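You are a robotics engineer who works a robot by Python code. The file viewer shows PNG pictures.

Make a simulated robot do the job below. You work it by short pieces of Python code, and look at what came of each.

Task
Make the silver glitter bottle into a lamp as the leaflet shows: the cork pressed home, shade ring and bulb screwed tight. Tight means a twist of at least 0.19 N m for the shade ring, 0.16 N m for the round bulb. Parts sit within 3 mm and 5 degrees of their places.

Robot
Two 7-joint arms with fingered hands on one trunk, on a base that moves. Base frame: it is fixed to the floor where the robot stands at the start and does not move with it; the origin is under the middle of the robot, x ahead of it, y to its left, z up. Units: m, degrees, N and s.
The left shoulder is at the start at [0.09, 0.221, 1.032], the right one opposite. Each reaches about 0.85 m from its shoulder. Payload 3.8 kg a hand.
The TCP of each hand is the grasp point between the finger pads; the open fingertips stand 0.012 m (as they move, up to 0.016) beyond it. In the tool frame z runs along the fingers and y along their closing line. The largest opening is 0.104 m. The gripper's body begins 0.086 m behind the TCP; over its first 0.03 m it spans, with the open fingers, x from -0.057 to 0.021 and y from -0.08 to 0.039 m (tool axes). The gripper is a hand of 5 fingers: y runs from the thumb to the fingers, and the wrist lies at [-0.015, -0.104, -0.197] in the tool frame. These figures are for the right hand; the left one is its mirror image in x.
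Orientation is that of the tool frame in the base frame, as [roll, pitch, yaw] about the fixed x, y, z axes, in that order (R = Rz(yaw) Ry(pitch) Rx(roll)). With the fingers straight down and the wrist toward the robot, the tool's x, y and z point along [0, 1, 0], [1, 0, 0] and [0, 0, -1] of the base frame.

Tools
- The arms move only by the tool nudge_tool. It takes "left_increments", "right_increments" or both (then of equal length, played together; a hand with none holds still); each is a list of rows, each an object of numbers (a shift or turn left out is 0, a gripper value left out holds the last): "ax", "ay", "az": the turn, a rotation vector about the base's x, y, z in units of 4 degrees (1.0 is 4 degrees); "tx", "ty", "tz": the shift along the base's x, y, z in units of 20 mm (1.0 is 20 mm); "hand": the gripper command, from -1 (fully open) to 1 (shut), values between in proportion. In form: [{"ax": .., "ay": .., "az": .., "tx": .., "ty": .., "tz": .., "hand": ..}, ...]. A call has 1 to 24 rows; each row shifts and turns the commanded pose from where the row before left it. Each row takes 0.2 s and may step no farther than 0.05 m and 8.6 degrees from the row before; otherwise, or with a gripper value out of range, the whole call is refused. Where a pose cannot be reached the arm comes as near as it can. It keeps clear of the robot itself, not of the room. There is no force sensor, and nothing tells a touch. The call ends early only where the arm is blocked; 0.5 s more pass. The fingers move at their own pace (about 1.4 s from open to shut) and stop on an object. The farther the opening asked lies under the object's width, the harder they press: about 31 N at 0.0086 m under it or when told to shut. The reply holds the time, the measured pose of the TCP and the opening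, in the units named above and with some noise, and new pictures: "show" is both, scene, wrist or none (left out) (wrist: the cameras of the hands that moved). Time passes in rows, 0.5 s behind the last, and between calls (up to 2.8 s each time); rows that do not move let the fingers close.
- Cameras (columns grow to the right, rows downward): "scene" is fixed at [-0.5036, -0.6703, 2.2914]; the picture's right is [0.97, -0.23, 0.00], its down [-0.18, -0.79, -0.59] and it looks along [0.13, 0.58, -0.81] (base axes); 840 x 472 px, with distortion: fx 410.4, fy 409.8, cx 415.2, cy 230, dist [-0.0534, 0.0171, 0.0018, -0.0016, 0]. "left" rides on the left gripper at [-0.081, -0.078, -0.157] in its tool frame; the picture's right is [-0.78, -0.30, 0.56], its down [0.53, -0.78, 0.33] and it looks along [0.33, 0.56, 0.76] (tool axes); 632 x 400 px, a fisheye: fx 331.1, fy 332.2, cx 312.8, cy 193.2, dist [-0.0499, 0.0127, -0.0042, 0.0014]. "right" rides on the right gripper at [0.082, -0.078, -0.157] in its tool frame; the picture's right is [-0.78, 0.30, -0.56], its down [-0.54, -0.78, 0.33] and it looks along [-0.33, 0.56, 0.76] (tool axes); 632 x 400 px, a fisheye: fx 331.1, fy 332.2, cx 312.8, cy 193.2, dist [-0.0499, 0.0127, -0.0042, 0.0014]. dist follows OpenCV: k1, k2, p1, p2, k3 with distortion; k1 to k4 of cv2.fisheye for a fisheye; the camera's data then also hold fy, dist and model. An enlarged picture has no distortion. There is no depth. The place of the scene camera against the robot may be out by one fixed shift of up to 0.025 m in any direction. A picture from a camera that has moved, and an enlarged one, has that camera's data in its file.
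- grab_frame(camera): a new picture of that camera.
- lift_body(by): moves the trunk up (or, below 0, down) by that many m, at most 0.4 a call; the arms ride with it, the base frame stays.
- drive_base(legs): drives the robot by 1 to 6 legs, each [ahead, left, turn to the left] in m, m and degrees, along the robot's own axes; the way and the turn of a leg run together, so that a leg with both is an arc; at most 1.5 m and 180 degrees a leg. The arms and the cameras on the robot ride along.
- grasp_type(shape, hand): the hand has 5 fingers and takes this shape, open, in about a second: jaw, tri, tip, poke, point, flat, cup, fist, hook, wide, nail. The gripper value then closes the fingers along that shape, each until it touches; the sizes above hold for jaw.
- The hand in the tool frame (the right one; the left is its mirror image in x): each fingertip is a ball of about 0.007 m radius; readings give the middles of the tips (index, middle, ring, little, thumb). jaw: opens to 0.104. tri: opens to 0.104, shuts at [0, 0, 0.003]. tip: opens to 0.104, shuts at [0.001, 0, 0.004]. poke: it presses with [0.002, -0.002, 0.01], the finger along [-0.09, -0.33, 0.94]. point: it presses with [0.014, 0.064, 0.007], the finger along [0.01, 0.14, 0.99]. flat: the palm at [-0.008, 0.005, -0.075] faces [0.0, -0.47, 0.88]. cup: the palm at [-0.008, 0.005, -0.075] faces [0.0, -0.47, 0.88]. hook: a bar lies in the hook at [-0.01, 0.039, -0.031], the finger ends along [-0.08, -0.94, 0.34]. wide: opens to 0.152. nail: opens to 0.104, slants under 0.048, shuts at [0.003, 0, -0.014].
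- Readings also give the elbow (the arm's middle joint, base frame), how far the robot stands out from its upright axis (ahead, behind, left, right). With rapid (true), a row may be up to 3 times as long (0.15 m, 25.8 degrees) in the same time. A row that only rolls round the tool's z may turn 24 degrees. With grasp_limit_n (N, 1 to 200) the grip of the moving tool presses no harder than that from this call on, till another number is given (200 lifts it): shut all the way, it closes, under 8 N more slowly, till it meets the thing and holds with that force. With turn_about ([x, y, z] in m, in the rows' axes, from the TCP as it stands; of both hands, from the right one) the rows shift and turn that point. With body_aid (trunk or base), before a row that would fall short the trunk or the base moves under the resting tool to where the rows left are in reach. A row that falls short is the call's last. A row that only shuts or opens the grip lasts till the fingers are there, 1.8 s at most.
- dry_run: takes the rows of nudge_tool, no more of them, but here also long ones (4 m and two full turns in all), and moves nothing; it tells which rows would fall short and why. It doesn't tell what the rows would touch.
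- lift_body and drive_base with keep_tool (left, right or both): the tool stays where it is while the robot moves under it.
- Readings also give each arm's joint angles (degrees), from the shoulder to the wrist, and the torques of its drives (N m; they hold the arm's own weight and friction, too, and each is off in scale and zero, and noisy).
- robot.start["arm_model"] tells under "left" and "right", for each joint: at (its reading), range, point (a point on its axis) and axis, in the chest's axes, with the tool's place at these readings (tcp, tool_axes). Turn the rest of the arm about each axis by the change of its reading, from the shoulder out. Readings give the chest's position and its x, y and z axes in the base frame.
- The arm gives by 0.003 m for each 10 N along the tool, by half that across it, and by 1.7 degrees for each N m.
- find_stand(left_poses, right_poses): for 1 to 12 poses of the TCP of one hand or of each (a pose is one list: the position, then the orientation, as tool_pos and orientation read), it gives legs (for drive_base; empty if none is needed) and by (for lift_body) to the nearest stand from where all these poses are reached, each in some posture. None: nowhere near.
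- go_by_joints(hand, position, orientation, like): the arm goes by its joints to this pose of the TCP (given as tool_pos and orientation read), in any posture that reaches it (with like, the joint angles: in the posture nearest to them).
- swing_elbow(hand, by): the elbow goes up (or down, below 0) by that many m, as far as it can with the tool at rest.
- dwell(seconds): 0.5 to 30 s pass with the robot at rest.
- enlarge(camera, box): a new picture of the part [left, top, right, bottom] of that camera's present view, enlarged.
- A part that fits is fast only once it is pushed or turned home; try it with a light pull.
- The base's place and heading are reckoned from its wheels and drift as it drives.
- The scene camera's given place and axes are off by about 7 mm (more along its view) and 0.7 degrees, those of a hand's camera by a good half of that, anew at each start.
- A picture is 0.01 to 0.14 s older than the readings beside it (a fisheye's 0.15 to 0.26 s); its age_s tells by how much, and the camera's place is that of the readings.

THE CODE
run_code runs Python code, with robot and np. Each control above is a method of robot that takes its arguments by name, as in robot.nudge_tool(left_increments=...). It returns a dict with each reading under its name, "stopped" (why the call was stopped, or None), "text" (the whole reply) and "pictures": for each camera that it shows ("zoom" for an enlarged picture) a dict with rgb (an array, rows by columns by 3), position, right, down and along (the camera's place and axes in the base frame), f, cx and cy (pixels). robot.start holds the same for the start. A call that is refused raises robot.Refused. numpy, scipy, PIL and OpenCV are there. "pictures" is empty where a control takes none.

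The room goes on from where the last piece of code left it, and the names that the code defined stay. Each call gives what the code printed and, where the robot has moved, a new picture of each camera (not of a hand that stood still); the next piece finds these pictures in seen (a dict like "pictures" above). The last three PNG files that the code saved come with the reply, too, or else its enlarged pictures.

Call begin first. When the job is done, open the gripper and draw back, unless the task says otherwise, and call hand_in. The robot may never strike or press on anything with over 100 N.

Request:
begin()

```text
The code runs in /workdir/runs/start0.
time_s: 0.0
left_tool_pos: [0.5097, 0.1527, 1.0751]
left_orientation: [-179.9, 0.0, 89.9]
left_width: 0.1036
left_shape: jaw
left_fingertips: [[-0.0056, 0.0581, 0.0027], [0.0106, 0.0589, 0.0043], [0.0282, 0.0603, -0.0005], [0.043, 0.057, -0.0192], [-0.0002, -0.059, 0.0021]]
left_joint angles: [105.6, 40.8, -45.0, 111.2, 68.5, -115.2, 54.3]
left_joint torques: [13.95, 0.13, 5.86, -1.82, -0.5, 0.4, 0.15]
left_elbow: [0.3223, 0.397, 1.0509]
right_tool_pos: [0.4793, -0.2338, 1.1743]
right_orientation: [180.0, 0.0, 90.0]
right_width: 0.1037
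right_shape: jaw
right_fingertips: [[0.0058, 0.0584, 0.0028], [-0.011, 0.0588, 0.0044], [-0.0283, 0.059, -0.0001], [-0.0432, 0.0567, -0.0192], [-0.0004, -0.0587, 0.0024]]
right_joint angles: [127.8, 51.6, -53.6, 100.3, -95.9, 115.2, -135.8]
right_joint torques: [9.03, -2.63, 5.43, -1.12, -0.41, -0.88, -0.02]
right_elbow: [0.2695, -0.4342, 1.1201]
trunk travel left (down, up): [-0.125, 0.331]
robot x, y, heading: [-0.0014, 0.0006, -0.1]
stands out: [0.586, 0.316, 0.474, 0.514]
chest position: [0.052, 0.0004, 1.0433]
chest axes: [[0.9592, 0.0, -0.2826], [0.0, 1.0, 0.0], [0.2826, 0.0, 0.9592]]
at 0 s; pictures: scene, right, left
```

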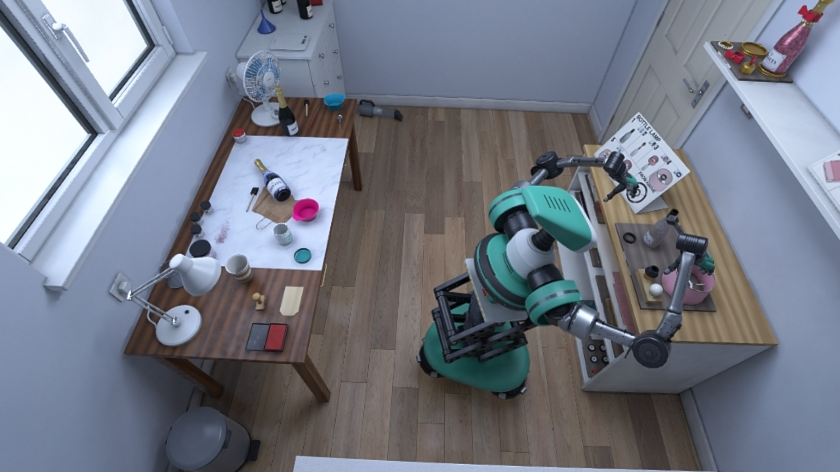

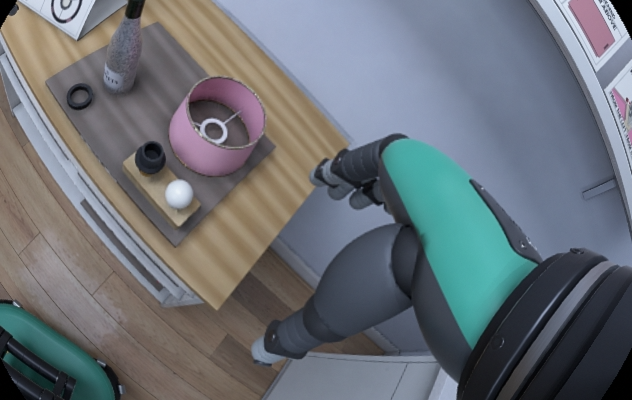

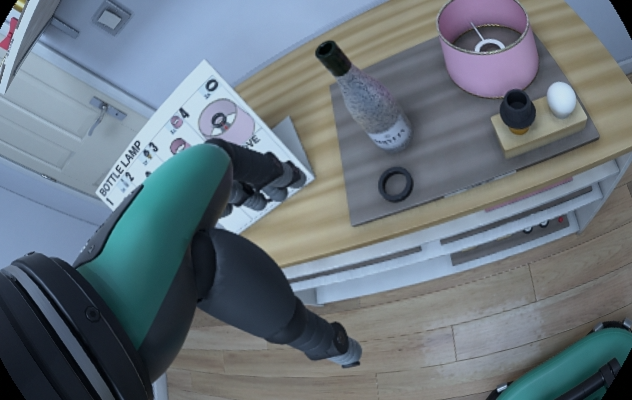

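```python
import json
print(robot.start.keys())
for k,v in robot.start.items():
    if k not in ('pictures','text'): print(k, v)
for c,p in robot.start['pictures'].items():
    print(c, {k:(v if k!='rgb' else v.shape) for k,v in p.items()})
from PIL import Image
r=robot.enlarge(camera='scene', box=[580,100,720,220])
Image.fromarray(r['pictures']['zoom']['rgb']).save('a.png')
r=robot.enlarge(camera='scene', box=[600,195,740,320])
Image.fromarray(r['pictures']['zoom']['rgb']).save('b.png')
r=robot.enlarge(camera='left', box=[90,50,330,250])
Image.fromarray(r['pictures']['zoom']['rgb']).save('c.png')
```

```text
dict_keys(['stopped', 'text', 'time_s', 'left_tool_pos', 'left_orientation', 'left_width', 'left_shape', 'left_fingertips', 'left_joint angles', 'left_joint torques', 'left_elbow', 'right_tool_pos', 'right_orientation', 'right_width', 'right_shape', 'right_fingertips', 'right_joint angles', 'right_joint torques', 'right_elbow', 'trunk travel left (down, up)', 'robot x, y, heading', 'stands out', 'chest position', 'chest axes', 'pictures', 'arm_model'])
stopped None
time_s 0.0
left_tool_pos [0.5097, 0.1527, 1.0751]
left_orientation [-179.9, 0.0, 89.9]
left_width 0.1036
left_shape jaw
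left_fingertips [[-0.0056, 0.0581, 0.0027], [0.0106, 0.0589, 0.0043], [0.0282, 0.0603, -0.0005], [0.043, 0.057, -0.0192], [-0.0002, -0.059, 0.0021]]
left_joint angles [105.6, 40.8, -45.0, 111.2, 68.5, -115.2, 54.3]
left_joint torques [13.95, 0.13, 5.86, -1.82, -0.5, 0.4, 0.15]
left_elbow [0.3223, 0.397, 1.0509]
right_tool_pos [0.4793, -0.2338, 1.1743]
right_orientation [180.0, 0.0, 90.0]
right_width 0.1037
right_shape jaw
right_fingertips [[0.0058, 0.0584, 0.0028], [-0.011, 0.0588, 0.0044], [-0.0283, 0.059, -0.0001], [-0.0432, 0.0567, -0.0192], [-0.0004, -0.0587, 0.0024]]
right_joint angles [127.8, 51.6, -53.6, 100.3, -95.9, 115.2, -135.8]
right_joint torques [9.03, -2.63, 5.43, -1.12, -0.41, -0.88, -0.02]
right_elbow [0.2695, -0.4342, 1.1201]
trunk travel left (down, up) [-0.125, 0.331]
robot x, y, heading [-0.0014, 0.0006, -0.1]
stands out [0.586, 0.316, 0.474, 0.514]
chest position [0.052, 0.0004, 1.0433]
chest axes [[0.9592, 0.0, -0.2826], [0.0, 1.0, 0.0], [0.2826, 0.0, 0.9592]]
arm_model {'left': {'at': [105.65, 40.82, -44.99, 111.19, 68.5, -115.17, 54.33], 'range': [[-66.0, 170.0], [-23.0, 147.0], [-147.0, 147.0], [2.0, 144.0], [-164.0, 164.0], [-115.0, 115.0], [-172.0, 172.0]], 'point': [[0.0396, 0.1521, 0.0002], [0.0396, 0.2211, 0.0002], [0.1034, 0.2784, 0.0181], [0.2599, 0.3962, 0.0837], [0.2799, 0.3313, 0.169], [0.274, 0.1674, 0.3201], [0.3181, 0.1674, 0.2873]], 'axis': [[0.0, -1.0, 0.0], [-0.2701, 0.0, 0.9628], [-0.7287, -0.6536, -0.2044], [0.636, -0.5353, -0.5559], [0.0266, 0.7351, -0.6774], [-0.4844, -0.5833, -0.652], [-0.8027, 0.0001, 0.5963]], 'slides': [False, False, False, False, False, False, False], 'tcp': [0.4299, 0.1523, 0.1604], 'tool_axes': [[-0.0001, 1.0, -0.0003], [0.9594, 0.0002, 0.2822], [0.2822, -0.0003, -0.9594]]}, 'right': {'at': [127.75, 51.61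, -53.59, 100.25, -95.92, 115.16, -135.8], 'range': [[-66.0, 170.0], [-23.0, 147.0], [-147.0, 147.0], [2.0, 144.0], [-164.0, 164.0], [-115.0, 115.0], [-172.0, 172.0]], 'point': [[0.0396, -0.1521, 0.0002], [0.0396, -0.2211, 0.0002], [0.0826, -0.2898, 0.0335], [0.1869, -0.4352, 0.1366], [0.2067, -0.3891, 0.2334], [0.2169, -0.2483, 0.4061], [0.261, -0.2483, 0.3733]], 'axis': [[0.0, -1.0, 0.0], [0.6125, 0.0, -0.7905], [0.4909, -0.7838, 0.3804], [-0.8607, -0.3686, 0.3512], [0.0455, 0.6313, 0.7742], [-0.4156, 0.7167, -0.56], [0.8028, -0.0002, -0.5962]], 'slides': [False, False, False, False, False, False, False], 'tcp': [0.3728, -0.2334, 0.2463], 'tool_axes': [[0.0, 1.0, -0.0004], [0.9593, 0.0001, 0.2824], [0.2824, -0.0004, -0.9593]]}}
scene {'position': array([-0.5036, -0.6703,  2.2914]), 'right': array([ 0.9743, -0.2252,  0.    ]), 'down': array([-0.1816, -0.7855, -0.5916]), 'along': array([ 0.1332,  0.5764, -0.8063]), 'f': 410.4, 'cx': 415.2, 'cy': 230.0, 'fy': 409.8, 'dist': array([-0.0534,  0.0171,  0.0018, -0.0016,  0.    ]), 'model': 'radial', 'age_s': 0.083, 'rgb': (472, 840, 3)}
right {'position': array([ 0.4015, -0.1508,  1.3299]), 'right': array([ 0.2968, -0.7759,  0.5567]), 'down': array([-0.7762, -0.5355, -0.3327]), 'along': array([ 0.5562, -0.3334, -0.7612]), 'f': 331.1, 'cx': 312.8, 'cy': 193.2, 'fy': 332.2, 'dist': array([-0.0499,  0.0127, -0.0042,  0.0014]), 'model': 'fisheye', 'age_s': 0.195, 'rgb': (400, 632, 3)}
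left {'position': array([0.4317, 0.0716, 1.2325]), 'right': array([-0.2952, -0.7775, -0.5552]), 'down': array([-0.7783,  0.5327, -0.3323]), 'along': array([ 0.5542,  0.334 , -0.7624]), 'f': 331.1, 'cx': 312.8, 'cy': 193.2, 'fy': 332.2, 'dist': array([-0.0499,  0.0127, -0.0042,  0.0014]), 'model': 'fisheye', 'age_s': 0.22, 'rgb': (400, 632, 3)}
at 0 s; pictures: a.png, b.png, c.png
```

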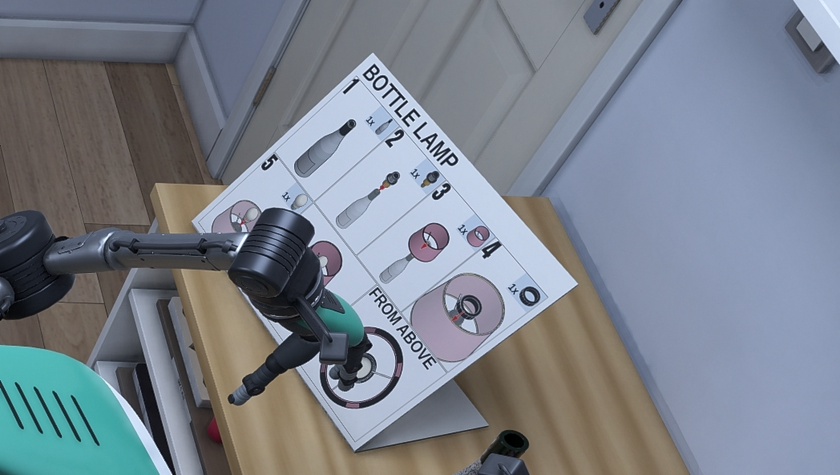

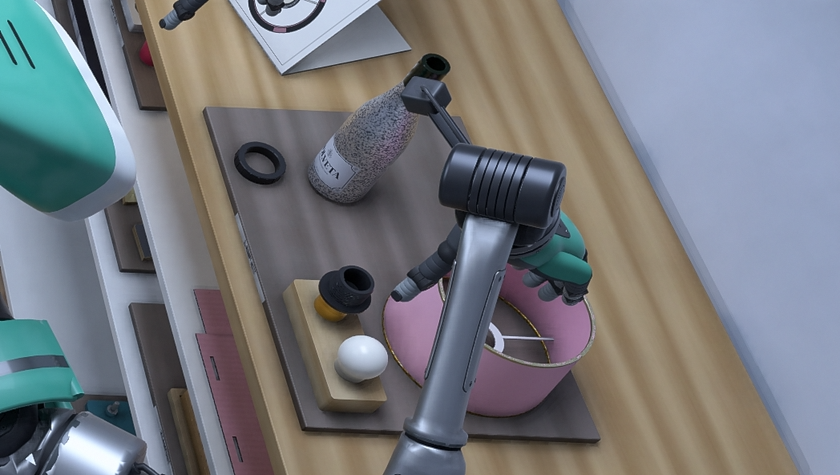

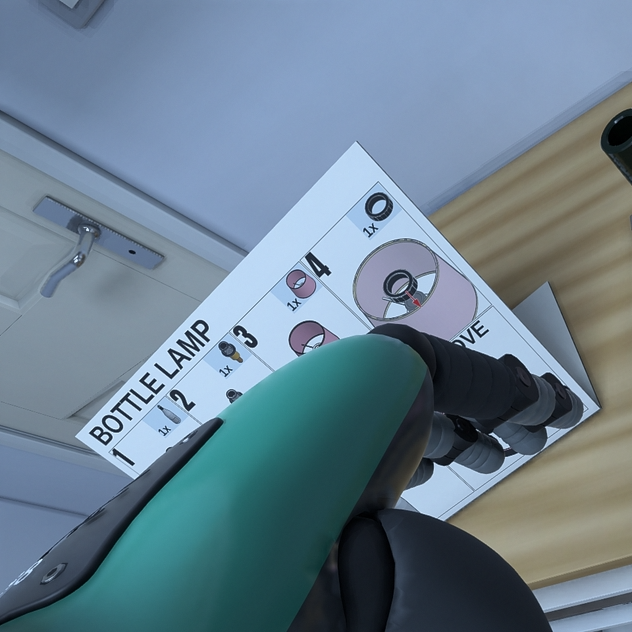

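```python
import cv2
from scipy.spatial.transform import Rotation as Ro
from PIL import Image, ImageDraw
np.set_printoptions(precision=4, suppress=True, linewidth=150)
def R_of(o): return Ro.from_euler('xyz', o, degrees=True).as_matrix()
def eul(R): return Ro.from_matrix(R).as_euler('xyz', degrees=True)
def camR(p): 
    M=np.array([p['right'],p['down'],p['along']]).T
    U,S,V=np.linalg.svd(M); return U@V
def K_of(p): return np.array([[p['f'],0,p['cx']],[0,p.get('fy',p['f']),p['cy']],[0,0,1.]])
def ray(p,u,v):
    K=K_of(p); pt=np.array([[[u,v]]],float)
    m=p.get('model')
    if m=='fisheye': n=cv2.fisheye.undistortPoints(pt,K,np.array(p['dist'],float))[0,0]
    elif p.get('dist') is not None and m: n=cv2.undistortPoints(pt,K,np.array(p['dist'],float))[0,0]
    else: n=np.array([(u-K[0,2])/K[0,0],(v-K[1,2])/K[1,1]])
    d=camR(p)@np.array([n[0],n[1],1.]); return np.array(p['position'],float), d/np.linalg.norm(d)
def proj(p,X):
    X=np.atleast_2d(np.array(X,float)); Xc=(X-p['position'])@camR(p)
    K=K_of(p); m=p.get('model')
    if m=='fisheye':
        r=np.hypot(Xc[:,0],Xc[:,1]); th=np.arctan2(r,Xc[:,2]); k=p['dist']
        td=th*(1+k[0]*th**2+k[1]*th**4+k[2]*th**6+k[3]*th**8)
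        s=td/np.maximum(r,1e-9)
        return np.c_[K[0,0]*Xc[:,0]*s+K[0,2],K[1,1]*Xc[:,1]*s+K[1,2]]
    if m and p.get('dist') is not None:
        return cv2.projectPoints(Xc.reshape(-1,1,3),np.zeros(3),np.zeros(3),K,np.array(p['dist'],float))[0].reshape(-1,2)
    return np.c_[K[0,0]*Xc[:,0]/Xc[:,2]+K[0,2],K[1,1]*Xc[:,1]/Xc[:,2]+K[1,2]]
def tri(obs):
    A=np.zeros((3,3));b=np.zeros(3)
    rs=[ray(*o) for o in obs]
    for o,d in rs:
        M=np.eye(3)-np.outer(d,d);A+=M;b+=M@o
    X=np.linalg.solve(A,b)
    return X,[round(float(np.linalg.norm(np.cross(X-o,d))),4) for o,d in rs]
def onz(p,u,v,z):
    o,d=ray(p,u,v); return o+d*(z-o[2])/d[2]
S=robot.start['pictures']
for n,o in dict(
 bulb=[(S['right'],179,194),(S['left'],562,99),(S['scene'],656,289.5)],
 sock=[(S['right'],152,152),(S['left'],516,99),(S['scene'],653,269)],
 ring=[(S['right'],80,96),(S['left'],395,184),(S['scene'],629,237.5)],
 btop=[(S['left'],326,49),(S['scene'],674,212)],
 shadering=[(S['right'],214,130),(S['left'],490,49)],
 matcorner=[(S['right'],46,82),(S['left'],352,225),(S['scene'],615,223)],
 matcorner2=[(S['right'],177,246),(S['left'],599,138),(S['scene'],640,308)],
 ).items(): print(n,*tri(o))
print(r.keys()); print({k:v for k,v in r['pictures']['zoom'].items() if k!='rgb'})
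```

```text
bulb [ 0.6101 -0.1459  0.845 ] [0.0053, 0.0029, 0.0035]
sock [ 0.6277 -0.0739  0.8796] [0.007, 0.0039, 0.0048]
ring [0.6735 0.1296 0.7989] [0.009, 0.0012, 0.0082]
btop [0.7538 0.0915 1.0134] [0.0046, 0.0046]
shadering [ 0.7822 -0.14    0.799 ] [0.0025, 0.0025]
matcorner [0.6613 0.2249 0.7846] [0.0096, 0.0016, 0.0103]
matcorner2 [ 0.5506 -0.1852  0.7824] [0.0074, 0.003, 0.0053]
dict_keys(['stopped', 'text', '1.98 times; it has an f, cx and cy of its own', 'pictures'])
{'position': array([0.4317, 0.0716, 1.2325]), 'right': array([-0.2952, -0.7775, -0.5552]), 'down': array([-0.7783,  0.5327, -0.3323]), 'along': array([ 0.5542,  0.334 , -0.7624]), 'f': 655.8, 'cx': 595.2, 'cy': 437.2, 'age_s': 0.22}
at 0 s; pictures: none, as the robot has not moved
```

```python
last=dict(robot.start)
def upd(r):
    global last
    for k,v in r.items():
        if k not in('pictures',): last[k]=v
    return r
def pose(h): return np.array(last[h+'_tool_pos']), R_of(last[h+'_orientation'])
def rows_between(p0,R0,p1,R1,step=0.03,astep=6.,n=None,hand=None):
    d=np.array(p1)-p0; rv=Ro.from_matrix(R1@R0.T).as_rotvec(degrees=True)
    if n is None: n=max(1,int(np.ceil(np.linalg.norm(d)/step-1e-9)),int(np.ceil(np.linalg.norm(rv)/astep-1e-9)))
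    row=dict(tx=d[0]/n/.02,ty=d[1]/n/.02,tz=d[2]/n/.02,ax=rv[0]/n/4,ay=rv[1]/n/4,az=rv[2]/n/4)
    row={k:float(v) for k,v in row.items()}
    if hand is not None: row['hand']=hand
    return [dict(row) for _ in range(n)]
def stat(h):
    print(h,'pos',np.array(last[h+'_tool_pos']),'ori',last[h+'_orientation'],'w',last[h+'_width'],'q',last[h+'_joint angles'],'tq',last[h+'_joint torques'],'t',last['time_s'])
def play(h,rows,**kw):
    r=None
    for i in range(0,len(rows),24):
        r=upd(robot.nudge_tool(**{h+'_increments':rows[i:i+24]},**kw))
        if r['stopped']: print('STOPPED',r['stopped']); break
    return r
def goto(h,p=None,R=None,step=0.03,astep=6.,quiet=False,**kw):
    p0,R0=pose(h)
    p=p0 if p is None else np.array(p,float); R=R0 if R is None else R
    r=play(h,rows_between(p0,R0,p,R,step,astep),**kw)
    if not quiet: stat(h)
    return r
def dry(h,p=None,R=None):
    p0,R0=pose(h)
    p=p0 if p is None else np.array(p,float); R=R0 if R is None else R
    rows=rows_between(p0,R0,p,R,0.045,8)
    if len(rows)>24: rows=rows_between(p0,R0,p,R,n=24)
    r=robot.dry_run(**{h+'_increments':rows}); print(r['text']); return r
def zoom(cam,box,name=None):
    r=robot.enlarge(camera=cam,box=[float(b) for b in box]); p=r['pictures']['zoom']
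    if name: Image.fromarray(p['rgb']).save(name)
    return p
def grab(cam):
    r=robot.grab_frame(camera=cam); return r['pictures'][cam]
print(tri([(S['scene'],638,109.5),(S['left'],97,191)]),tri([(S['scene'],676,147.5),(S['left'],205,60)]))
print(S['scene']['rgb'].shape)
r=goto('left',[0.45,0.33,1.18])
print(r['text'])
```

```text
(array([0.9965, 0.7435, 1.0004]), [0.0012, 0.0012]) (array([0.8593, 0.2811, 1.0972]), [0.0629, 0.0629])
(472, 840, 3)
left pos [0.4522 0.3304 1.181 ] ori [-179.8, 0.0, 89.9] w 0.1036 q [134.3, 66.4, -58.8, 99.2, 90.0, -113.2, 31.8] tq [9.84, -5.11, 4.97, -2.14, -0.38, 0.59, 0.21] t 2.8
time_s: 2.8
left_tool_pos: [0.4522, 0.3304, 1.181]
left_orientation: [-179.8, 0.0, 89.9]
left_width: 0.1036
left_shape: jaw
left_fingertips: [[-0.0056, 0.0581, 0.0027], [0.0106, 0.0589, 0.0043], [0.0282, 0.0603, -0.0005], [0.043, 0.057, -0.0192], [-0.0002, -0.059, 0.0021]]
left_joint angles: [134.3, 66.4, -58.8, 99.2, 90.0, -113.2, 31.8]
left_joint torques: [9.84, -5.11, 4.97, -2.14, -0.38, 0.59, 0.21]
left_elbow: [0.2077, 0.4791, 1.1132]
right_tool_pos: [0.4793, -0.2338, 1.1744]
right_orientation: [180.0, 0.0, 90.0]
right_width: 0.1037
right_shape: jaw
right_fingertips: [[0.0058, 0.0584, 0.0028], [-0.011, 0.0588, 0.0044], [-0.0283, 0.059, -0.0001], [-0.0432, 0.0567, -0.0192], [-0.0004, -0.0587, 0.0024]]
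right_joint angles: [128.3, 51.9, -54.4, 100.3, -95.5, 114.7, -135.7]
right_joint torques: [8.73, -3.03, 5.49, -0.96, -0.39, -0.79, -0.03]
right_elbow: [0.2688, -0.4357, 1.1225]
left joints allow a turn about the tool's z of: [80.0, -30.0]
trunk travel left (down, up): [-0.125, 0.331]
robot x, y, heading: [-0.0014, 0.0006, -0.1]
stands out: [0.556, 0.316, 0.551, 0.514]
chest position: [0.0519, 0.0003, 1.0436]
chest axes: [[0.9594, 0.0, -0.2822], [0.0, 1.0, 0.0001], [0.2822, -0.0001, 0.9594]]
at 3 s; pictures: scene, left
```

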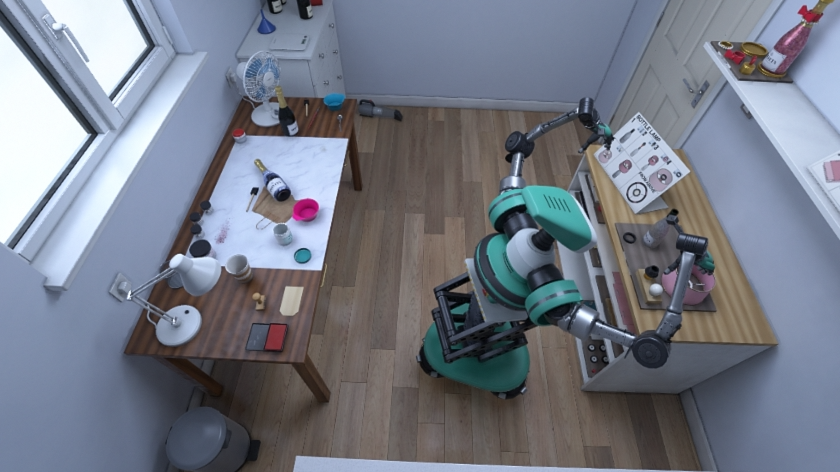

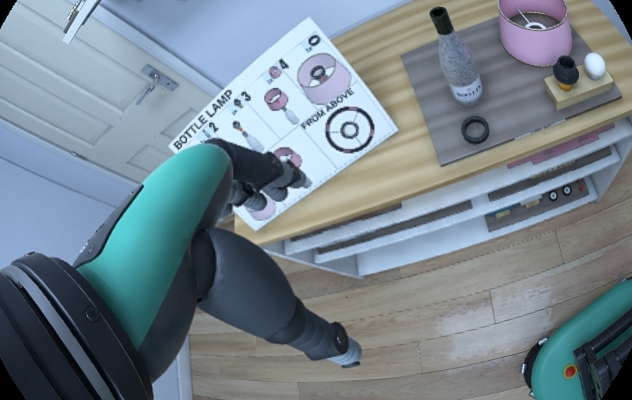

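```python
L1=seen['left']
p=zoom('scene',[590,108,696,214])
im=Image.fromarray(p['rgb']); print(im.size)
im.rotate(50,resample=Image.BICUBIC,expand=True).resize((1200,1200),Image.LANCZOS).save('a.png')
p=zoom('left',[260,10,400,170])
im=Image.fromarray(p['rgb']); im.rotate(-40,resample=Image.BICUBIC,expand=True).save('b.png')
```

```text
(840, 475)
at 3 s; pictures: a.png, b.png
```

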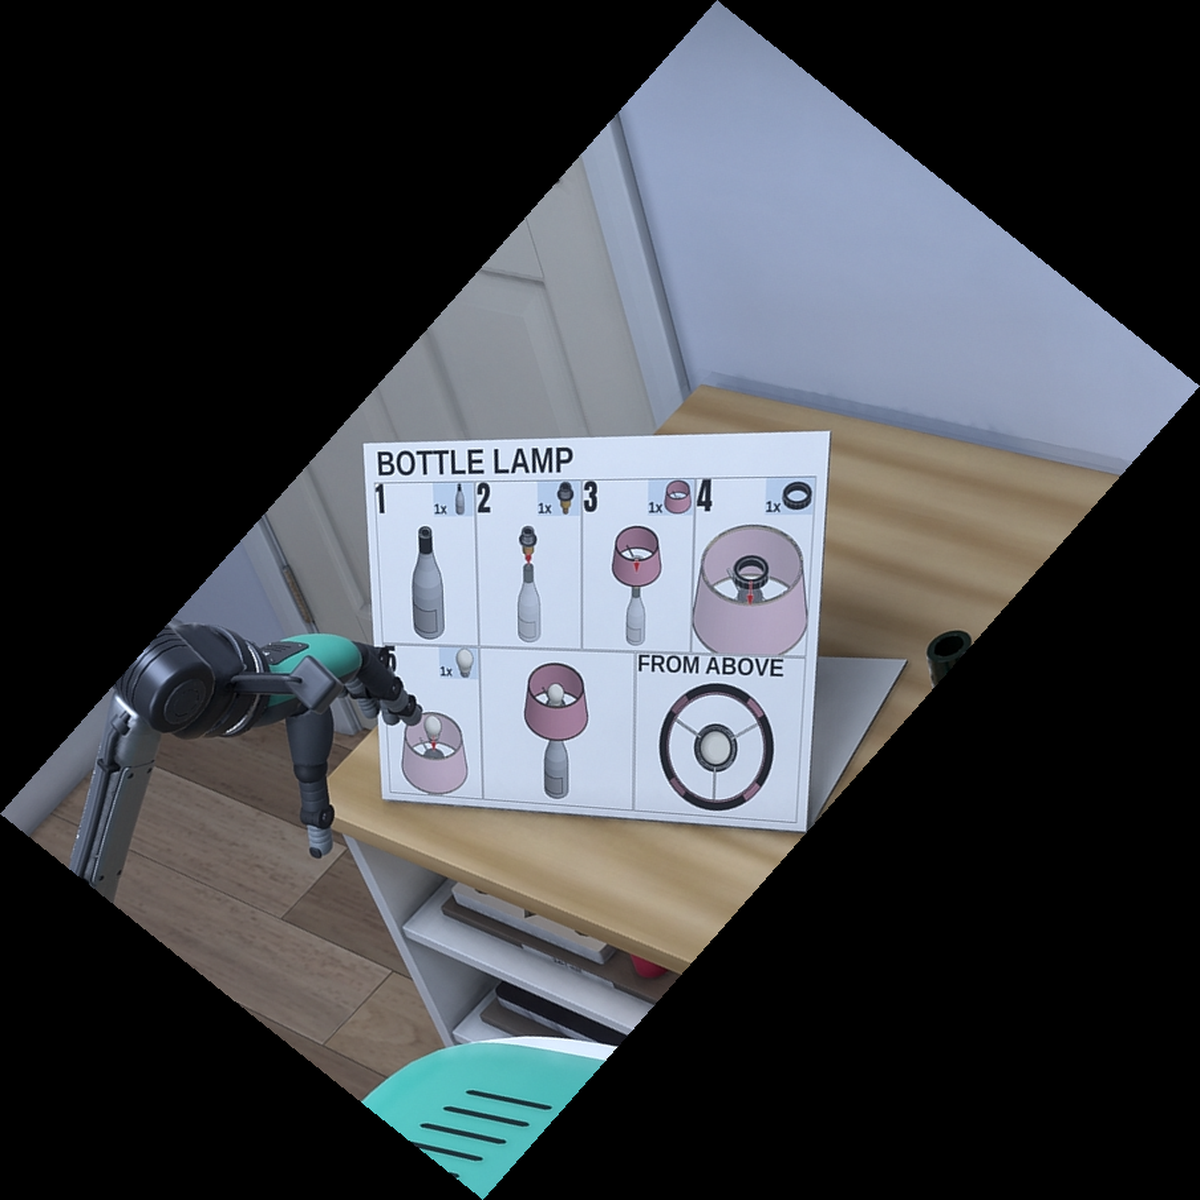

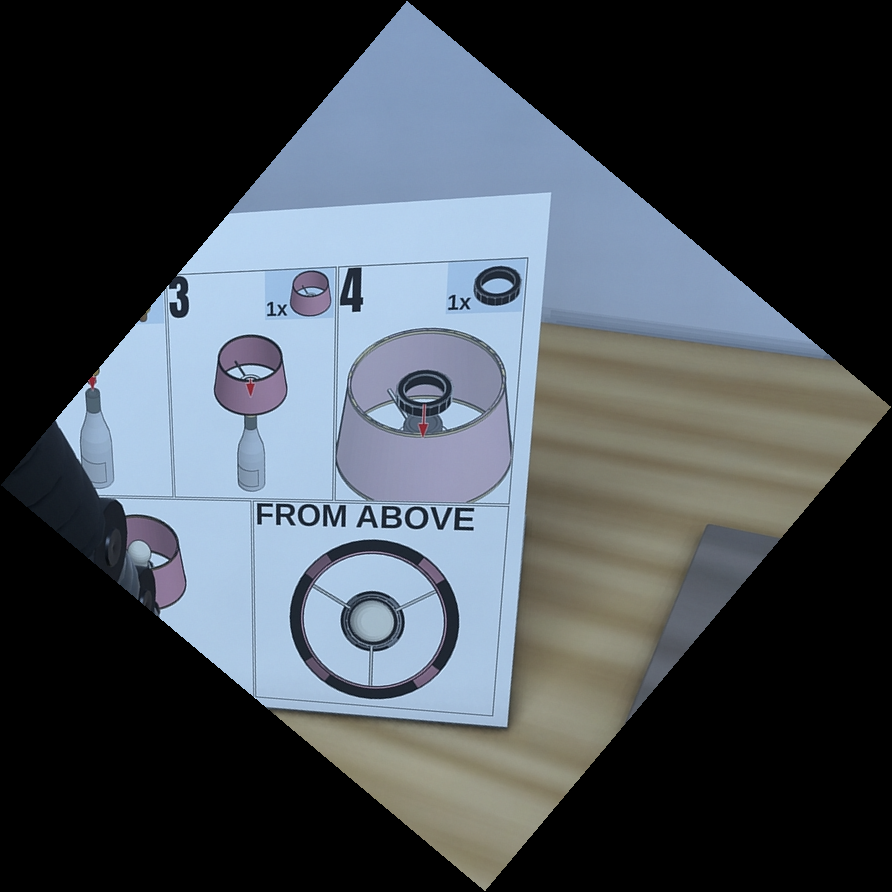

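```python
Z={}
Z['r1']=zoom('right',[115,125,215,225],'a.png')
Z['r2']=zoom('right',[160,65,280,185],'b.png')
Z['r3']=zoom('right',[50,0,170,120],'c.png')
```

```text
at 3 s; pictures: a.png, b.png, c.png
```

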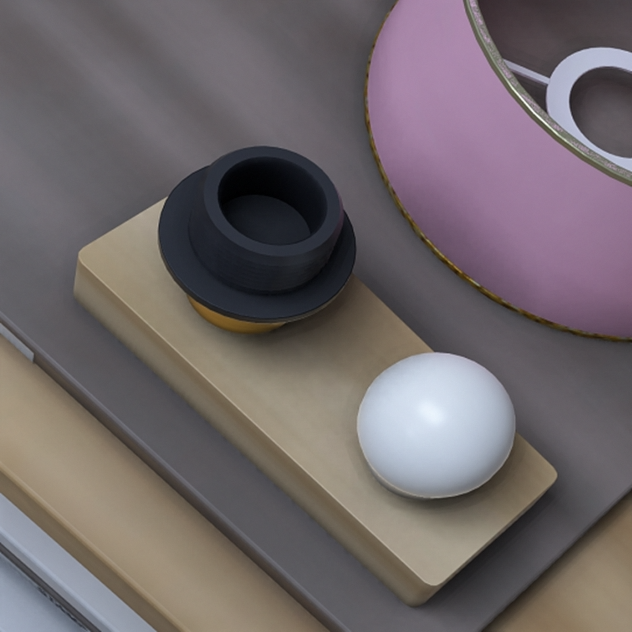

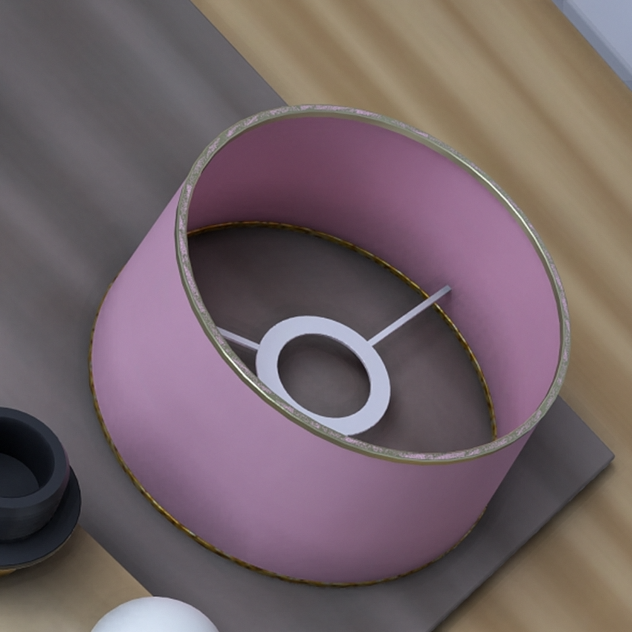

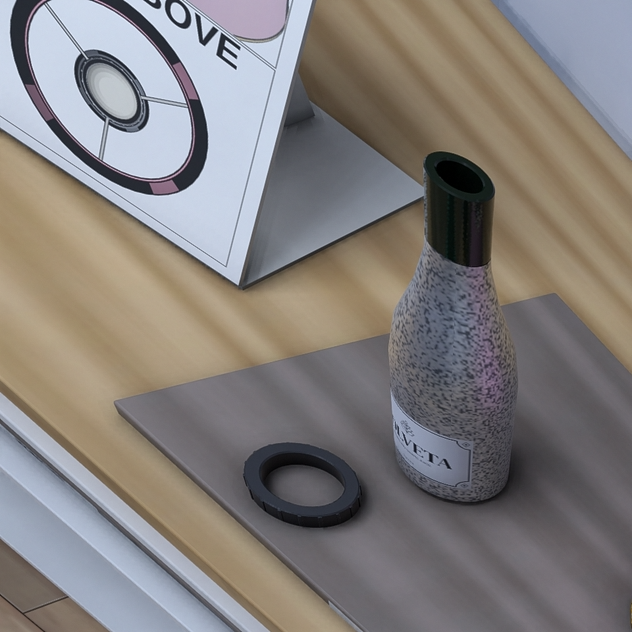

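```python
AM=robot.start['arm_model']
def chest():
    return np.array(last['chest position']), np.array(last['chest axes']).T
def fk_c(h,q,allp=False):
    m=AM[h]; T=np.eye(4); pts=[]; axs=[]
    for i in range(7):
        a=np.array(m['axis'][i]); a=a/np.linalg.norm(a); p=np.array(m['point'][i])
        pts.append(T[:3,:3]@p+T[:3,3]); axs.append(T[:3,:3]@a)
        Rr=Ro.from_rotvec(a*np.radians(q[i]-m['at'][i])).as_matrix()
        E=np.eye(4);E[:3,:3]=Rr;E[:3,3]=p-Rr@p; T=T@E
    R0=np.array(m['tool_axes']).T
    P=T[:3,:3]@np.array(m['tcp'])+T[:3,3]; R=T[:3,:3]@R0
    return (P,R,np.array(pts),np.array(axs)) if allp else (P,R)
def fk(h,q,ch=None):
    c,C=ch or chest(); P,R,pts,axs=fk_c(h,q,True); return c+C@P, C@R, pts@C.T+c, axs@C.T
for h in('left','right'):
    P,R,pts,axs=fk(h,last[h+'_joint angles']); print(P,eul(R),last[h+'_tool_pos']); print(pts); print((pts-P)@R); print(axs@R)
sc=seen['scene']
for uv in [(637,341),(778,345),(584,146),(640,308),(716,311),(615,223)]: print(uv,onz(sc,*uv,0.78))
for uv in [(583,391),(680,393),(528,385),(527,345),(420,358)]: print(uv,onz(sc,*uv,0.0),onz(sc,*uv,0.15))
zoom('scene',[400,230,660,410],'a.png');
```

```text
[0.4505 0.3301 1.181 ] [-179.946    -0.0165   90.0039] [0.4522, 0.3304, 1.181]
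[[0.0899 0.1524 1.0326]
 [0.0899 0.2214 1.0326]
 [0.1209 0.3017 1.0491]
 [0.2066 0.4789 1.1118]
 [0.2597 0.4531 1.2034]
 [0.3462 0.3451 1.3783]
 [0.3792 0.3451 1.3344]]
[[-0.1777 -0.3604  0.1487]
 [-0.1087 -0.3604  0.1487]
 [-0.0284 -0.3295  0.1323]
 [ 0.1488 -0.2439  0.0695]
 [ 0.1231 -0.1908 -0.0222]
 [ 0.0151 -0.1045 -0.1972]
 [ 0.0151 -0.0715 -0.1533]]
[[-1.     -0.0001 -0.0002]
 [ 0.0002 -0.4693 -0.8832]
 [-0.9163 -0.3537  0.1877]
 [-0.2077  0.8206  0.5327]
 [ 0.4844 -0.3868  0.7848]
 [-0.8498 -0.4209  0.3173]
 [ 0.     -0.6019 -0.7987]]
[ 0.4792 -0.2329  1.1743] [179.9917  -0.0155  89.9988] [0.4793, -0.2338, 1.1744]
[[ 0.0899 -0.1518  1.0326]
 [ 0.0899 -0.2208  1.0326]
 [ 0.1401 -0.2898  1.0528]
 [ 0.2682 -0.4358  1.1229]
 [ 0.315  -0.3894  1.2099]
 [ 0.3747 -0.248   1.3716]
 [ 0.4078 -0.2479  1.3277]]
[[ 0.0811 -0.3893  0.1417]
 [ 0.0121 -0.3893  0.1417]
 [-0.0569 -0.3391  0.1215]
 [-0.2028 -0.211   0.0513]
 [-0.1565 -0.1642 -0.0356]
 [-0.015  -0.1044 -0.1973]
 [-0.0149 -0.0714 -0.1534]]
[[-1.      0.     -0.0002]
 [-0.0002  0.3733  0.9278]
 [-0.7869  0.5725 -0.2305]
 [-0.3591 -0.7286 -0.5834]
 [ 0.6345  0.2678 -0.7251]
 [ 0.7157 -0.5578  0.4203]
 [ 0.      0.6018  0.7987]]
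(637, 341) [ 0.4639 -0.3023  0.78  ]
(778, 345) [ 1.0058 -0.451   0.78  ]
(584, 146) [0.7736 0.7586 0.78  ]
(640, 308) [ 0.5505 -0.1794  0.78  ]
(716, 311) [ 0.8547 -0.2663  0.78  ]
(615, 223) [0.6697 0.2397 0.78  ]
(583, 391) [ 0.5213 -0.2973  0.    ] [ 0.4543 -0.3217  0.15  ]
(680, 393) [ 1.0412 -0.4369  0.    ] [ 0.9401 -0.4522  0.15  ]
(528, 385) [ 0.2398 -0.1957  0.    ] [ 0.1912 -0.2268  0.15  ]
(527, 345) [0.3195 0.0184 0.    ] [ 0.2656 -0.0267  0.15  ]
(420, 358) [-0.3005  0.0865  0.    ] [-0.3138  0.0369  0.15  ]
at 3 s; pictures: a.png
```

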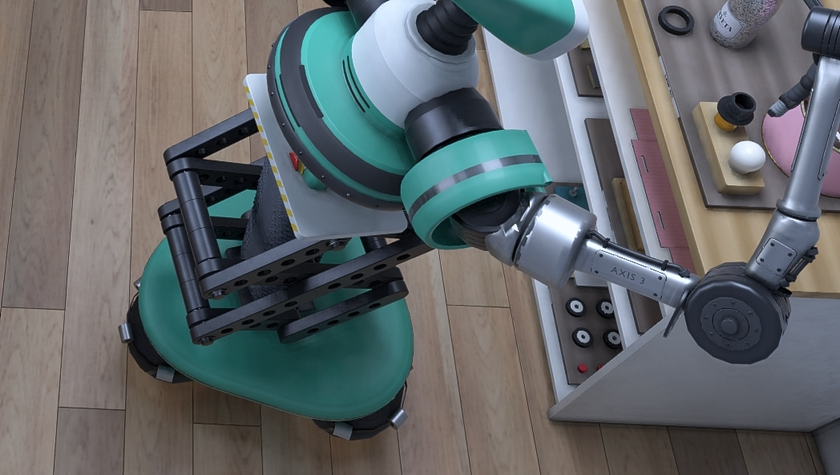

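```python
print(tri([(sc,704,45),(L1,66,42),(S['left'],1,92)]))
n_=np.array([.96,-.28,0]);t_=np.array([.28,.96,0])
X,_=tri([(sc,704,45),(L1,66,42)]);print(X@n_,X@t_,X[2])
r=upd(robot.lift_body(by=0.25)); print(r['text'])
```

```text
(array([1.1101, 0.6852, 1.3718]), [0.0016, 0.003, 0.0032])
0.8783408762991615 0.9717528077439047 1.3705543183705147
time_s: 6.3
left_tool_pos: [0.4504, 0.329, 1.4312]
left_orientation: [-179.7, -0.1, 90.1]
left_width: 0.1036
left_shape: jaw
left_fingertips: [[-0.0056, 0.0581, 0.0027], [0.0106, 0.0589, 0.0043], [0.0282, 0.0603, -0.0005], [0.043, 0.057, -0.0192], [-0.0002, -0.059, 0.0021]]
left_joint angles: [99.5, 54.0, -40.0, 90.4, 72.2, -115.4, 25.1]
left_joint torques: [13.47, -1.9, 4.59, -0.35, -0.39, 0.58, 0.06]
left_elbow: [0.1965, 0.4433, 1.3531]
right_tool_pos: [0.4806, -0.2341, 1.4226]
right_orientation: [-179.7, 0.0, 90.0]
right_width: 0.1037
right_shape: jaw
right_fingertips: [[0.0058, 0.0584, 0.0028], [-0.011, 0.0588, 0.0044], [-0.0283, 0.059, -0.0001], [-0.0432, 0.0567, -0.0192], [-0.0004, -0.0587, 0.0024]]
right_joint angles: [109.8, 46.9, -58.5, 89.8, -102.9, 107.6, -142.6]
right_joint torques: [10.66, -2.93, 6.3, -0.39, -0.42, -0.97, -0.04]
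right_elbow: [0.2183, -0.4163, 1.3886]
trunk travel left (down, up): [-0.375, 0.081]
robot x, y, heading: [-0.0014, 0.0006, -0.1]
stands out: [0.557, 0.316, 0.523, 0.495]
chest position: [-0.0224, 0.0001, 1.3021]
chest axes: [[0.9998, 0.0, -0.0204], [0.0, 1.0, -0.0001], [0.0204, 0.0001, 0.9998]]
at 6 s; pictures: scene, right, left
```

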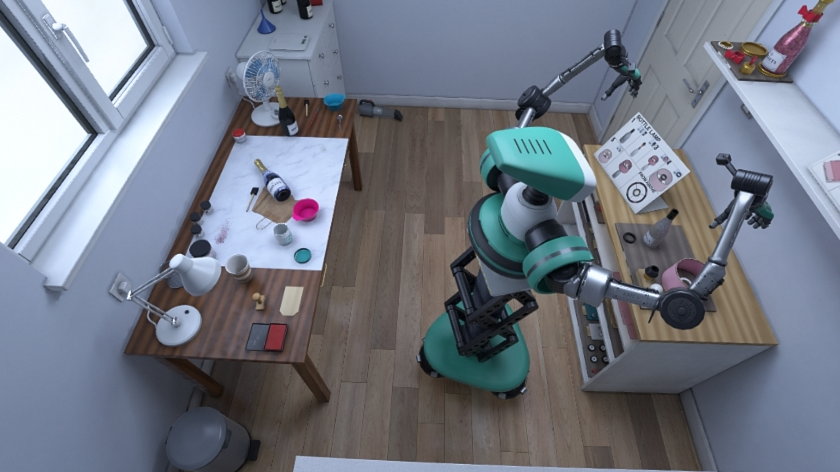

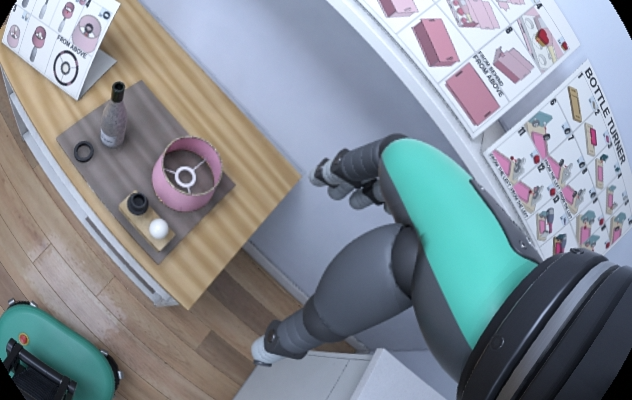

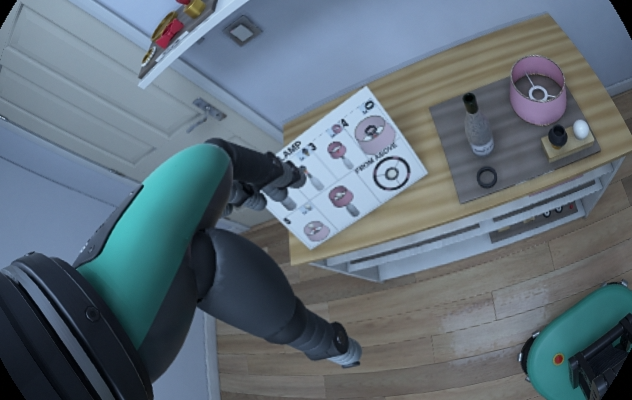

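```python
from scipy.optimize import least_squares
def ik(h,P,R,q0,ch=None,w=0.0005):
    lo,hi=np.array(AM[h]['range']).T
    q0=np.clip(q0,lo+.5,hi-.5)
    def f(q):
        p,r,_,_=fk(h,q,ch)
        return np.r_[(p-P)*10,Ro.from_matrix(r@R.T).as_rotvec(),w*np.radians(q-q0)*10]
    s=least_squares(f,q0,bounds=(lo,hi),max_nfev=60)
    e=f(s.x); return s.x,np.linalg.norm(e[:3])/10,np.degrees(np.linalg.norm(e[3:6]))
def Rdown(yaw): return R_of([180,0,90+yaw])   # yaw 0: wrist toward -x
def Rside(h,az,pitch=0):
    # tool z horizontal toward azimuth az, pitched down by pitch; little finger down
    z=np.array([np.cos(np.radians(az))*np.cos(np.radians(pitch)),np.sin(np.radians(az))*np.cos(np.radians(pitch)),-np.sin(np.radians(pitch))])
    l=np.array([-np.sin(np.radians(az)),np.cos(np.radians(az)),0])
    y=l if h=='left' else -l
    return np.array([np.cross(y,z),y,z]).T
ch=chest()
print(Rside('left',0))
import time;t0=time.time()
for lat in (-0.15,-0.05):
  B=np.array([0.53,lat,1.07])
  out=[]
  for sgn in (1,-1):
    q=np.array(last['right_joint angles'])
    for yaw in range(0,sgn*181,sgn*20):
        q,e,a=ik('right',B,Rdown(yaw),q,ch)
        if e>0.003 or a>1: break
        out.append((yaw,np.round(q)))
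  print('lat',lat); [print(o) for o in sorted(out,key=lambda x:x[0])]
  for az in(-90,-60,-30,0):
    best=min((ik('left',np.array([0.53,lat,0.87]),Rside('left',az),np.array(q0,float),ch) for q0 in ([40,30,0,80,0,0,0],[40,30,-40,80,60,-40,0])),key=lambda x:x[1]+x[2]/100)
    print('L',az,np.round(best[0]),round(best[1],3),round(best[2],1))
print(time.time()-t0)
```

```text
[[-0. -0.  1.]
 [ 0.  1.  0.]
 [-1.  0. -0.]]
lat -0.15
(-180, array([  96.,   -3., -147.,   19.,  -25.,  115.,   14.]))
(-160, array([  98.,   -3., -140.,   24.,  -41.,  115.,   -1.]))
(-140, array([  98.,    4., -117.,   40.,  -71.,  115.,   -9.]))
(-120, array([  96.,   11., -107.,   55.,  -88.,  115.,  -20.]))
(-100, array([  93.,   17.,  -99.,   68., -104.,  115.,  -32.]))
(-80, array([  86.,   23.,  -89.,   81., -121.,  115.,  -48.]))
(-60, array([  75.,   29.,  -75.,   92., -138.,  114.,  -69.]))
(-40, array([  76.,   36.,  -77.,  100., -139.,  102.,  -84.]))
(-20, array([  75.,   43.,  -77.,  106., -137.,   89., -100.]))
(0, array([  75.,   49.,  -77.,  108., -131.,   74., -120.]))
(0, array([  75.,   49.,  -77.,  108., -131.,   74., -120.]))
(20, array([  74.,   53.,  -75.,  106., -120.,   63., -144.]))
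(40, array([  94.,   54.,  -98.,  100.,  -95.,   47., -172.]))
L -90 [ 43. -10. -87.  11.  34.  46. 112.] 0.001 1.6
L -60 [ 18. -16. -29.  37.  18.  32.  70.] 0.0 0.0
L -30 [ 35. -23. -89.  21. 120.  66.  38.] 0.005 5.5
L 0 [ 38. -23. -90.  30. 141.  77.  26.] 0.02 24.2
lat -0.05
(-120, array([  95.,  -12., -116.,   29.,  -78.,  115.,  -24.]))
(-100, array([  93.,   -2., -101.,   50., -100.,  115.,  -31.]))
(-80, array([  88.,    6.,  -92.,   66., -117.,  115.,  -44.]))
(-60, array([  79.,   12.,  -79.,   79., -136.,  115.,  -63.]))
(-40, array([  77.,   19.,  -79.,   90., -140.,  106.,  -79.]))
(-20, array([  77.,   26.,  -79.,   98., -139.,   94.,  -94.]))
(0, array([  77.,   33.,  -79.,  102., -135.,   81., -112.]))
(0, array([  77.,   33.,  -79.,  102., -135.,   81., -112.]))
(20, array([  76.,   38.,  -78.,  102., -127.,   68., -134.]))
(40, array([  75.,   39.,  -76.,   98., -113.,   60., -161.]))
L -90 [ 25.  -7.   0.  35. 108. -54. -40.] 0.0 0.0
L -60 [ 12.   2. -36.  58.  28.  26.  72.] 0.0 0.0
L -30 [  7. -23. -13.  46.  32.  45.  44.] 0.0 0.0
L 0 [ 37. -23. -89.  21. 139.  85.  35.] 0.007 9.3
5.900418519973755
at 6 s; pictures: none, as the robot has not moved
```

```python
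P0=dict(seen)
r=upd(robot.drive_base(legs=[[0,0,-16.3],[0,0.34,0],[0.185,0,0]])); print(r['text'])
```

```text
time_s: 11.7
left_tool_pos: [0.7866, 0.4586, 1.431]
left_orientation: [-179.9, 0.0, 73.6]
left_width: 0.1036
left_shape: jaw
left_fingertips: [[-0.0056, 0.0581, 0.0027], [0.0106, 0.0589, 0.0043], [0.0282, 0.0603, -0.0005], [0.043, 0.057, -0.0192], [-0.0002, -0.059, 0.0021]]
left_joint angles: [99.7, 53.9, -40.0, 90.2, 72.1, -115.4, 25.0]
left_joint torques: [12.44, -1.39, 4.35, -0.15, -0.3, 0.8, 0.1]
left_elbow: [0.5797, 0.6382, 1.3501]
right_tool_pos: [0.6592, -0.0902, 1.4247]
right_orientation: [-179.9, 0.1, 73.7]
right_width: 0.1037
right_shape: jaw
right_fingertips: [[0.0058, 0.0584, 0.0028], [-0.011, 0.0588, 0.0044], [-0.0283, 0.059, -0.0001], [-0.0432, 0.0567, -0.0192], [-0.0004, -0.0587, 0.0024]]
right_joint angles: [109.9, 46.8, -58.5, 89.7, -102.9, 107.6, -142.7]
right_joint torques: [10.25, -1.66, 6.09, 0.09, -0.38, -0.96, -0.03]
right_elbow: [0.3536, -0.1929, 1.3872]
trunk travel left (down, up): [-0.373, 0.083]
robot x, y, heading: [0.2625, 0.2702, -16.4]
stands out: [0.555, 0.363, 0.522, 0.495]
chest position: [0.2405, 0.2748, 1.3034]
chest axes: [[0.9594, -0.2814, -0.019], [0.2815, 0.9596, -0.0001], [0.0183, -0.0053, 0.9998]]
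at 12 s; pictures: scene, right, left
```

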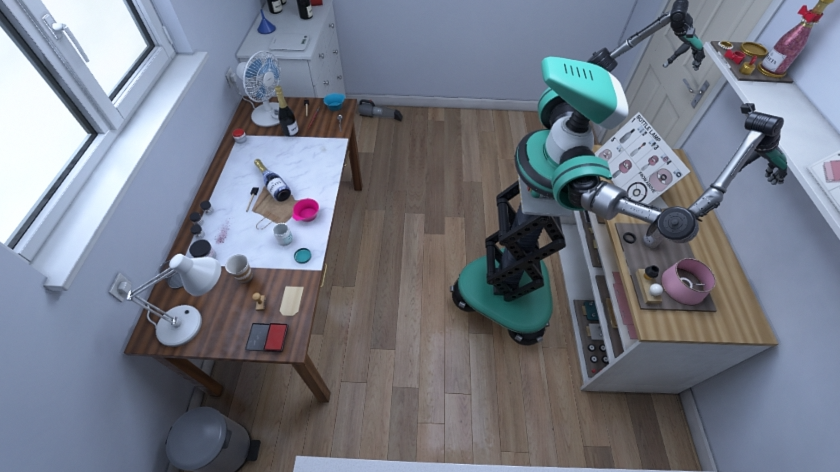

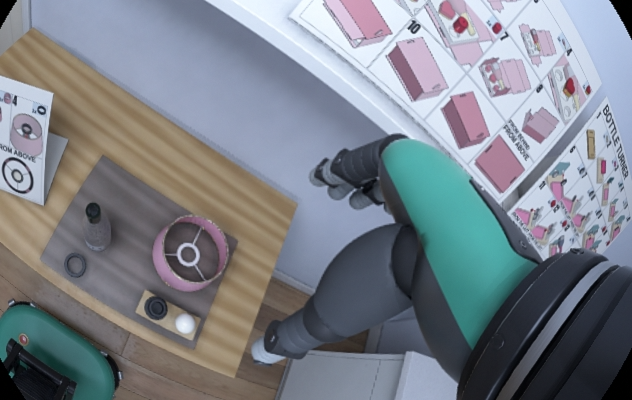

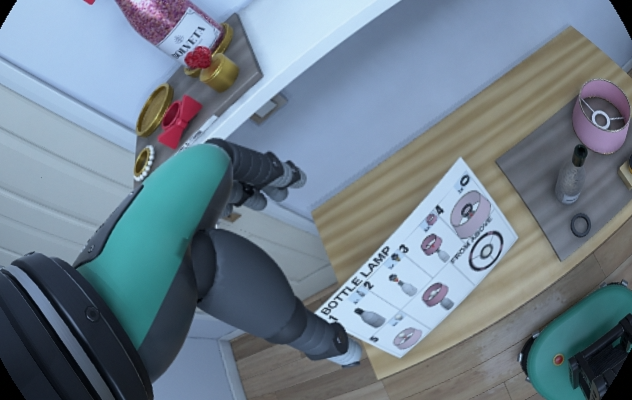

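```python
HD=-16.4
n_=np.array([np.cos(np.radians(HD)),np.sin(np.radians(HD)),0]);t_=np.array([-n_[1],n_[0],0]);ez=np.array([0,0,1.])
def W(n,t,z): return n*n_+t*t_+z*ez
def NT(p): p=np.array(p); return np.array([p@n_,p@t_,p[2]])
def Rd(yaw): return Rdown(yaw+HD)
goto('left',W(0.50,0.55,1.25))
goto('right',W(0.60,0.03,1.25))
r=upd(robot.lift_body(by=-0.05)); stat('left');stat('right'); print(last['chest position'],last['robot x, y, heading'])
goto('right',W(0.66,0.03,1.08),Rd(0))
```

```text
left pos [0.6372 0.3827 1.2536] ori [-179.8, 0.0, 73.6] w 0.1036 q [87.4, 79.0, -49.9, 143.4, 85.9, -95.8, 61.6] tq [8.19, -0.35, 4.98, -3.89, -0.77, 0.25, 0.09] t 14.3
right pos [ 0.5858 -0.1416  1.2486] ori [-179.8, 0.1, 73.7] w 0.1037 q [89.2, 81.6, -61.4, 122.7, -99.8, 84.6, -139.9] tq [7.4, -0.38, 7.65, -0.88, -0.41, -0.77, 0.01] t 16.3
left pos [0.6404 0.3844 1.1943] ori [-178.9, 0.0, 73.6] w 0.1036 q [63.2, 71.2, -22.8, 143.8, 81.9, -105.3, 60.2] tq [8.92, 3.54, 6.05, -2.64, -0.69, 0.4, 0.11] t 17.5
right pos [ 0.5833 -0.1403  1.199 ] ori [-179.9, 0.1, 73.7] w 0.1037 q [69.6, 80.0, -37.0, 124.4, -100.9, 89.4, -140.1] tq [9.18, 4.02, 6.23, -0.36, -0.46, -1.08, -0.04] t 17.5
[0.2479, 0.2739, 1.2497] [0.2623, 0.2703, -16.5]
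right pos [ 0.6425 -0.1576  1.0796] ori [-179.8, 0.1, 73.7] w 0.1037 q [55.3, 74.9, -44.2, 118.3, -116.9, 73.7, -140.0] tq [7.87, 6.49, 8.74, 1.49, -0.5, -0.98, 0.02] t 19.1
at 19 s; pictures: scene, right, left
```

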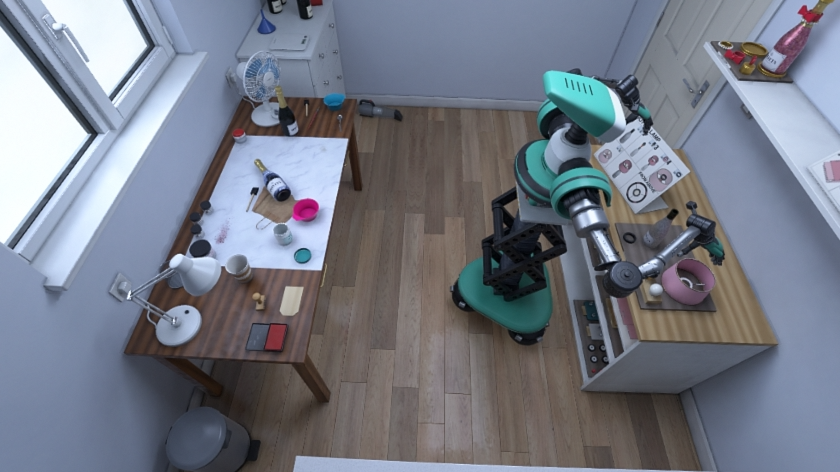

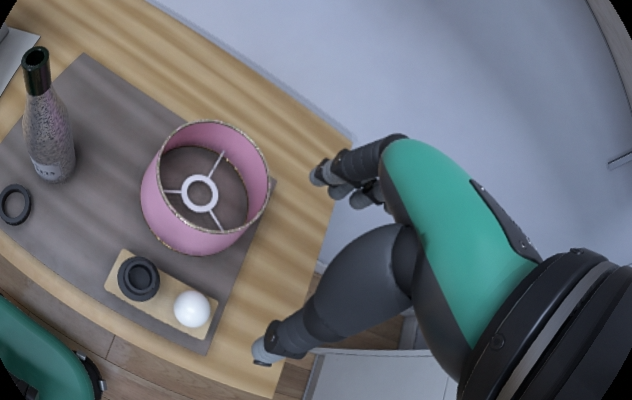

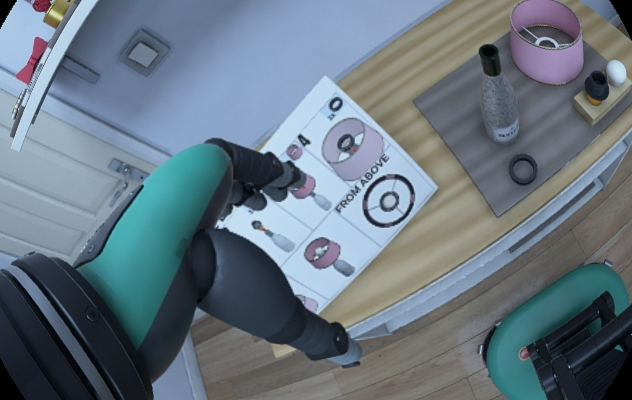

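```python
def look(cam,X,half,name=None,fr=None):
    fr=fr or grab(cam)
    u,v=proj(fr,X)[0]; d=np.linalg.norm(np.array(X)-fr['position']); h=max(half/d*fr['f'],28)
    H,Wd=fr['rgb'].shape[:2]
    if not(5<u<Wd-5 and 5<v<H-5): return None
    l=np.clip(u-h,0,Wd-2*h); t=np.clip(v-h,0,H-2*h)
    p=zoom(cam,[l,t,l+2*h,t+2*h],name); p['cam']=cam
    if cam!='scene': p['tp'],p['tR']=pose(cam)
    return p
def sheet(ims,name,cols=3,size=520):
    ims=[Image.fromarray(i) if isinstance(i,np.ndarray) else i for i in ims]
    rows=(len(ims)+cols-1)//cols
    S_=Image.new('RGB',(cols*size,rows*size))
    for k,i in enumerate(ims):
        s=size/max(i.size); S_.paste(i.resize((int(i.size[0]*s),int(i.size[1]*s)),Image.LANCZOS),((k%cols)*size,(k//cols)*size))
    S_.save(name)
G=dict(sock=np.array([0.6277,-0.0739,0.865]),bulb=np.array([0.6101,-0.1459,0.845]),ring=np.array([0.6735,0.1296,0.79]),btop=np.array([0.7538,0.0915,1.0134]),shade=np.array([0.782,-0.14,0.83]))
HALF=dict(sock=.05,bulb=.045,ring=.045,btop=.035,shade=.11)
V=[]
def survey(cam,keys=None):
    fr=grab(cam); d={'full':fr,'cam':cam}
    if cam!='scene': fr['tp'],fr['tR']=pose(cam)
    fr['cam']=cam
    for k in keys or G:
        p=look(cam,G[k],HALF[k],fr=fr)
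        if p is not None: d[k]=p
    V.append(d); return d
def show(d,name): sheet([d[k]['rgb'] for k in d if k not in('cam',)],name)
d=survey('right'); show(d,'a.png')
d=survey('left'); show(d,'b.png')
```

```text
at 19 s; pictures: a.png, b.png
```

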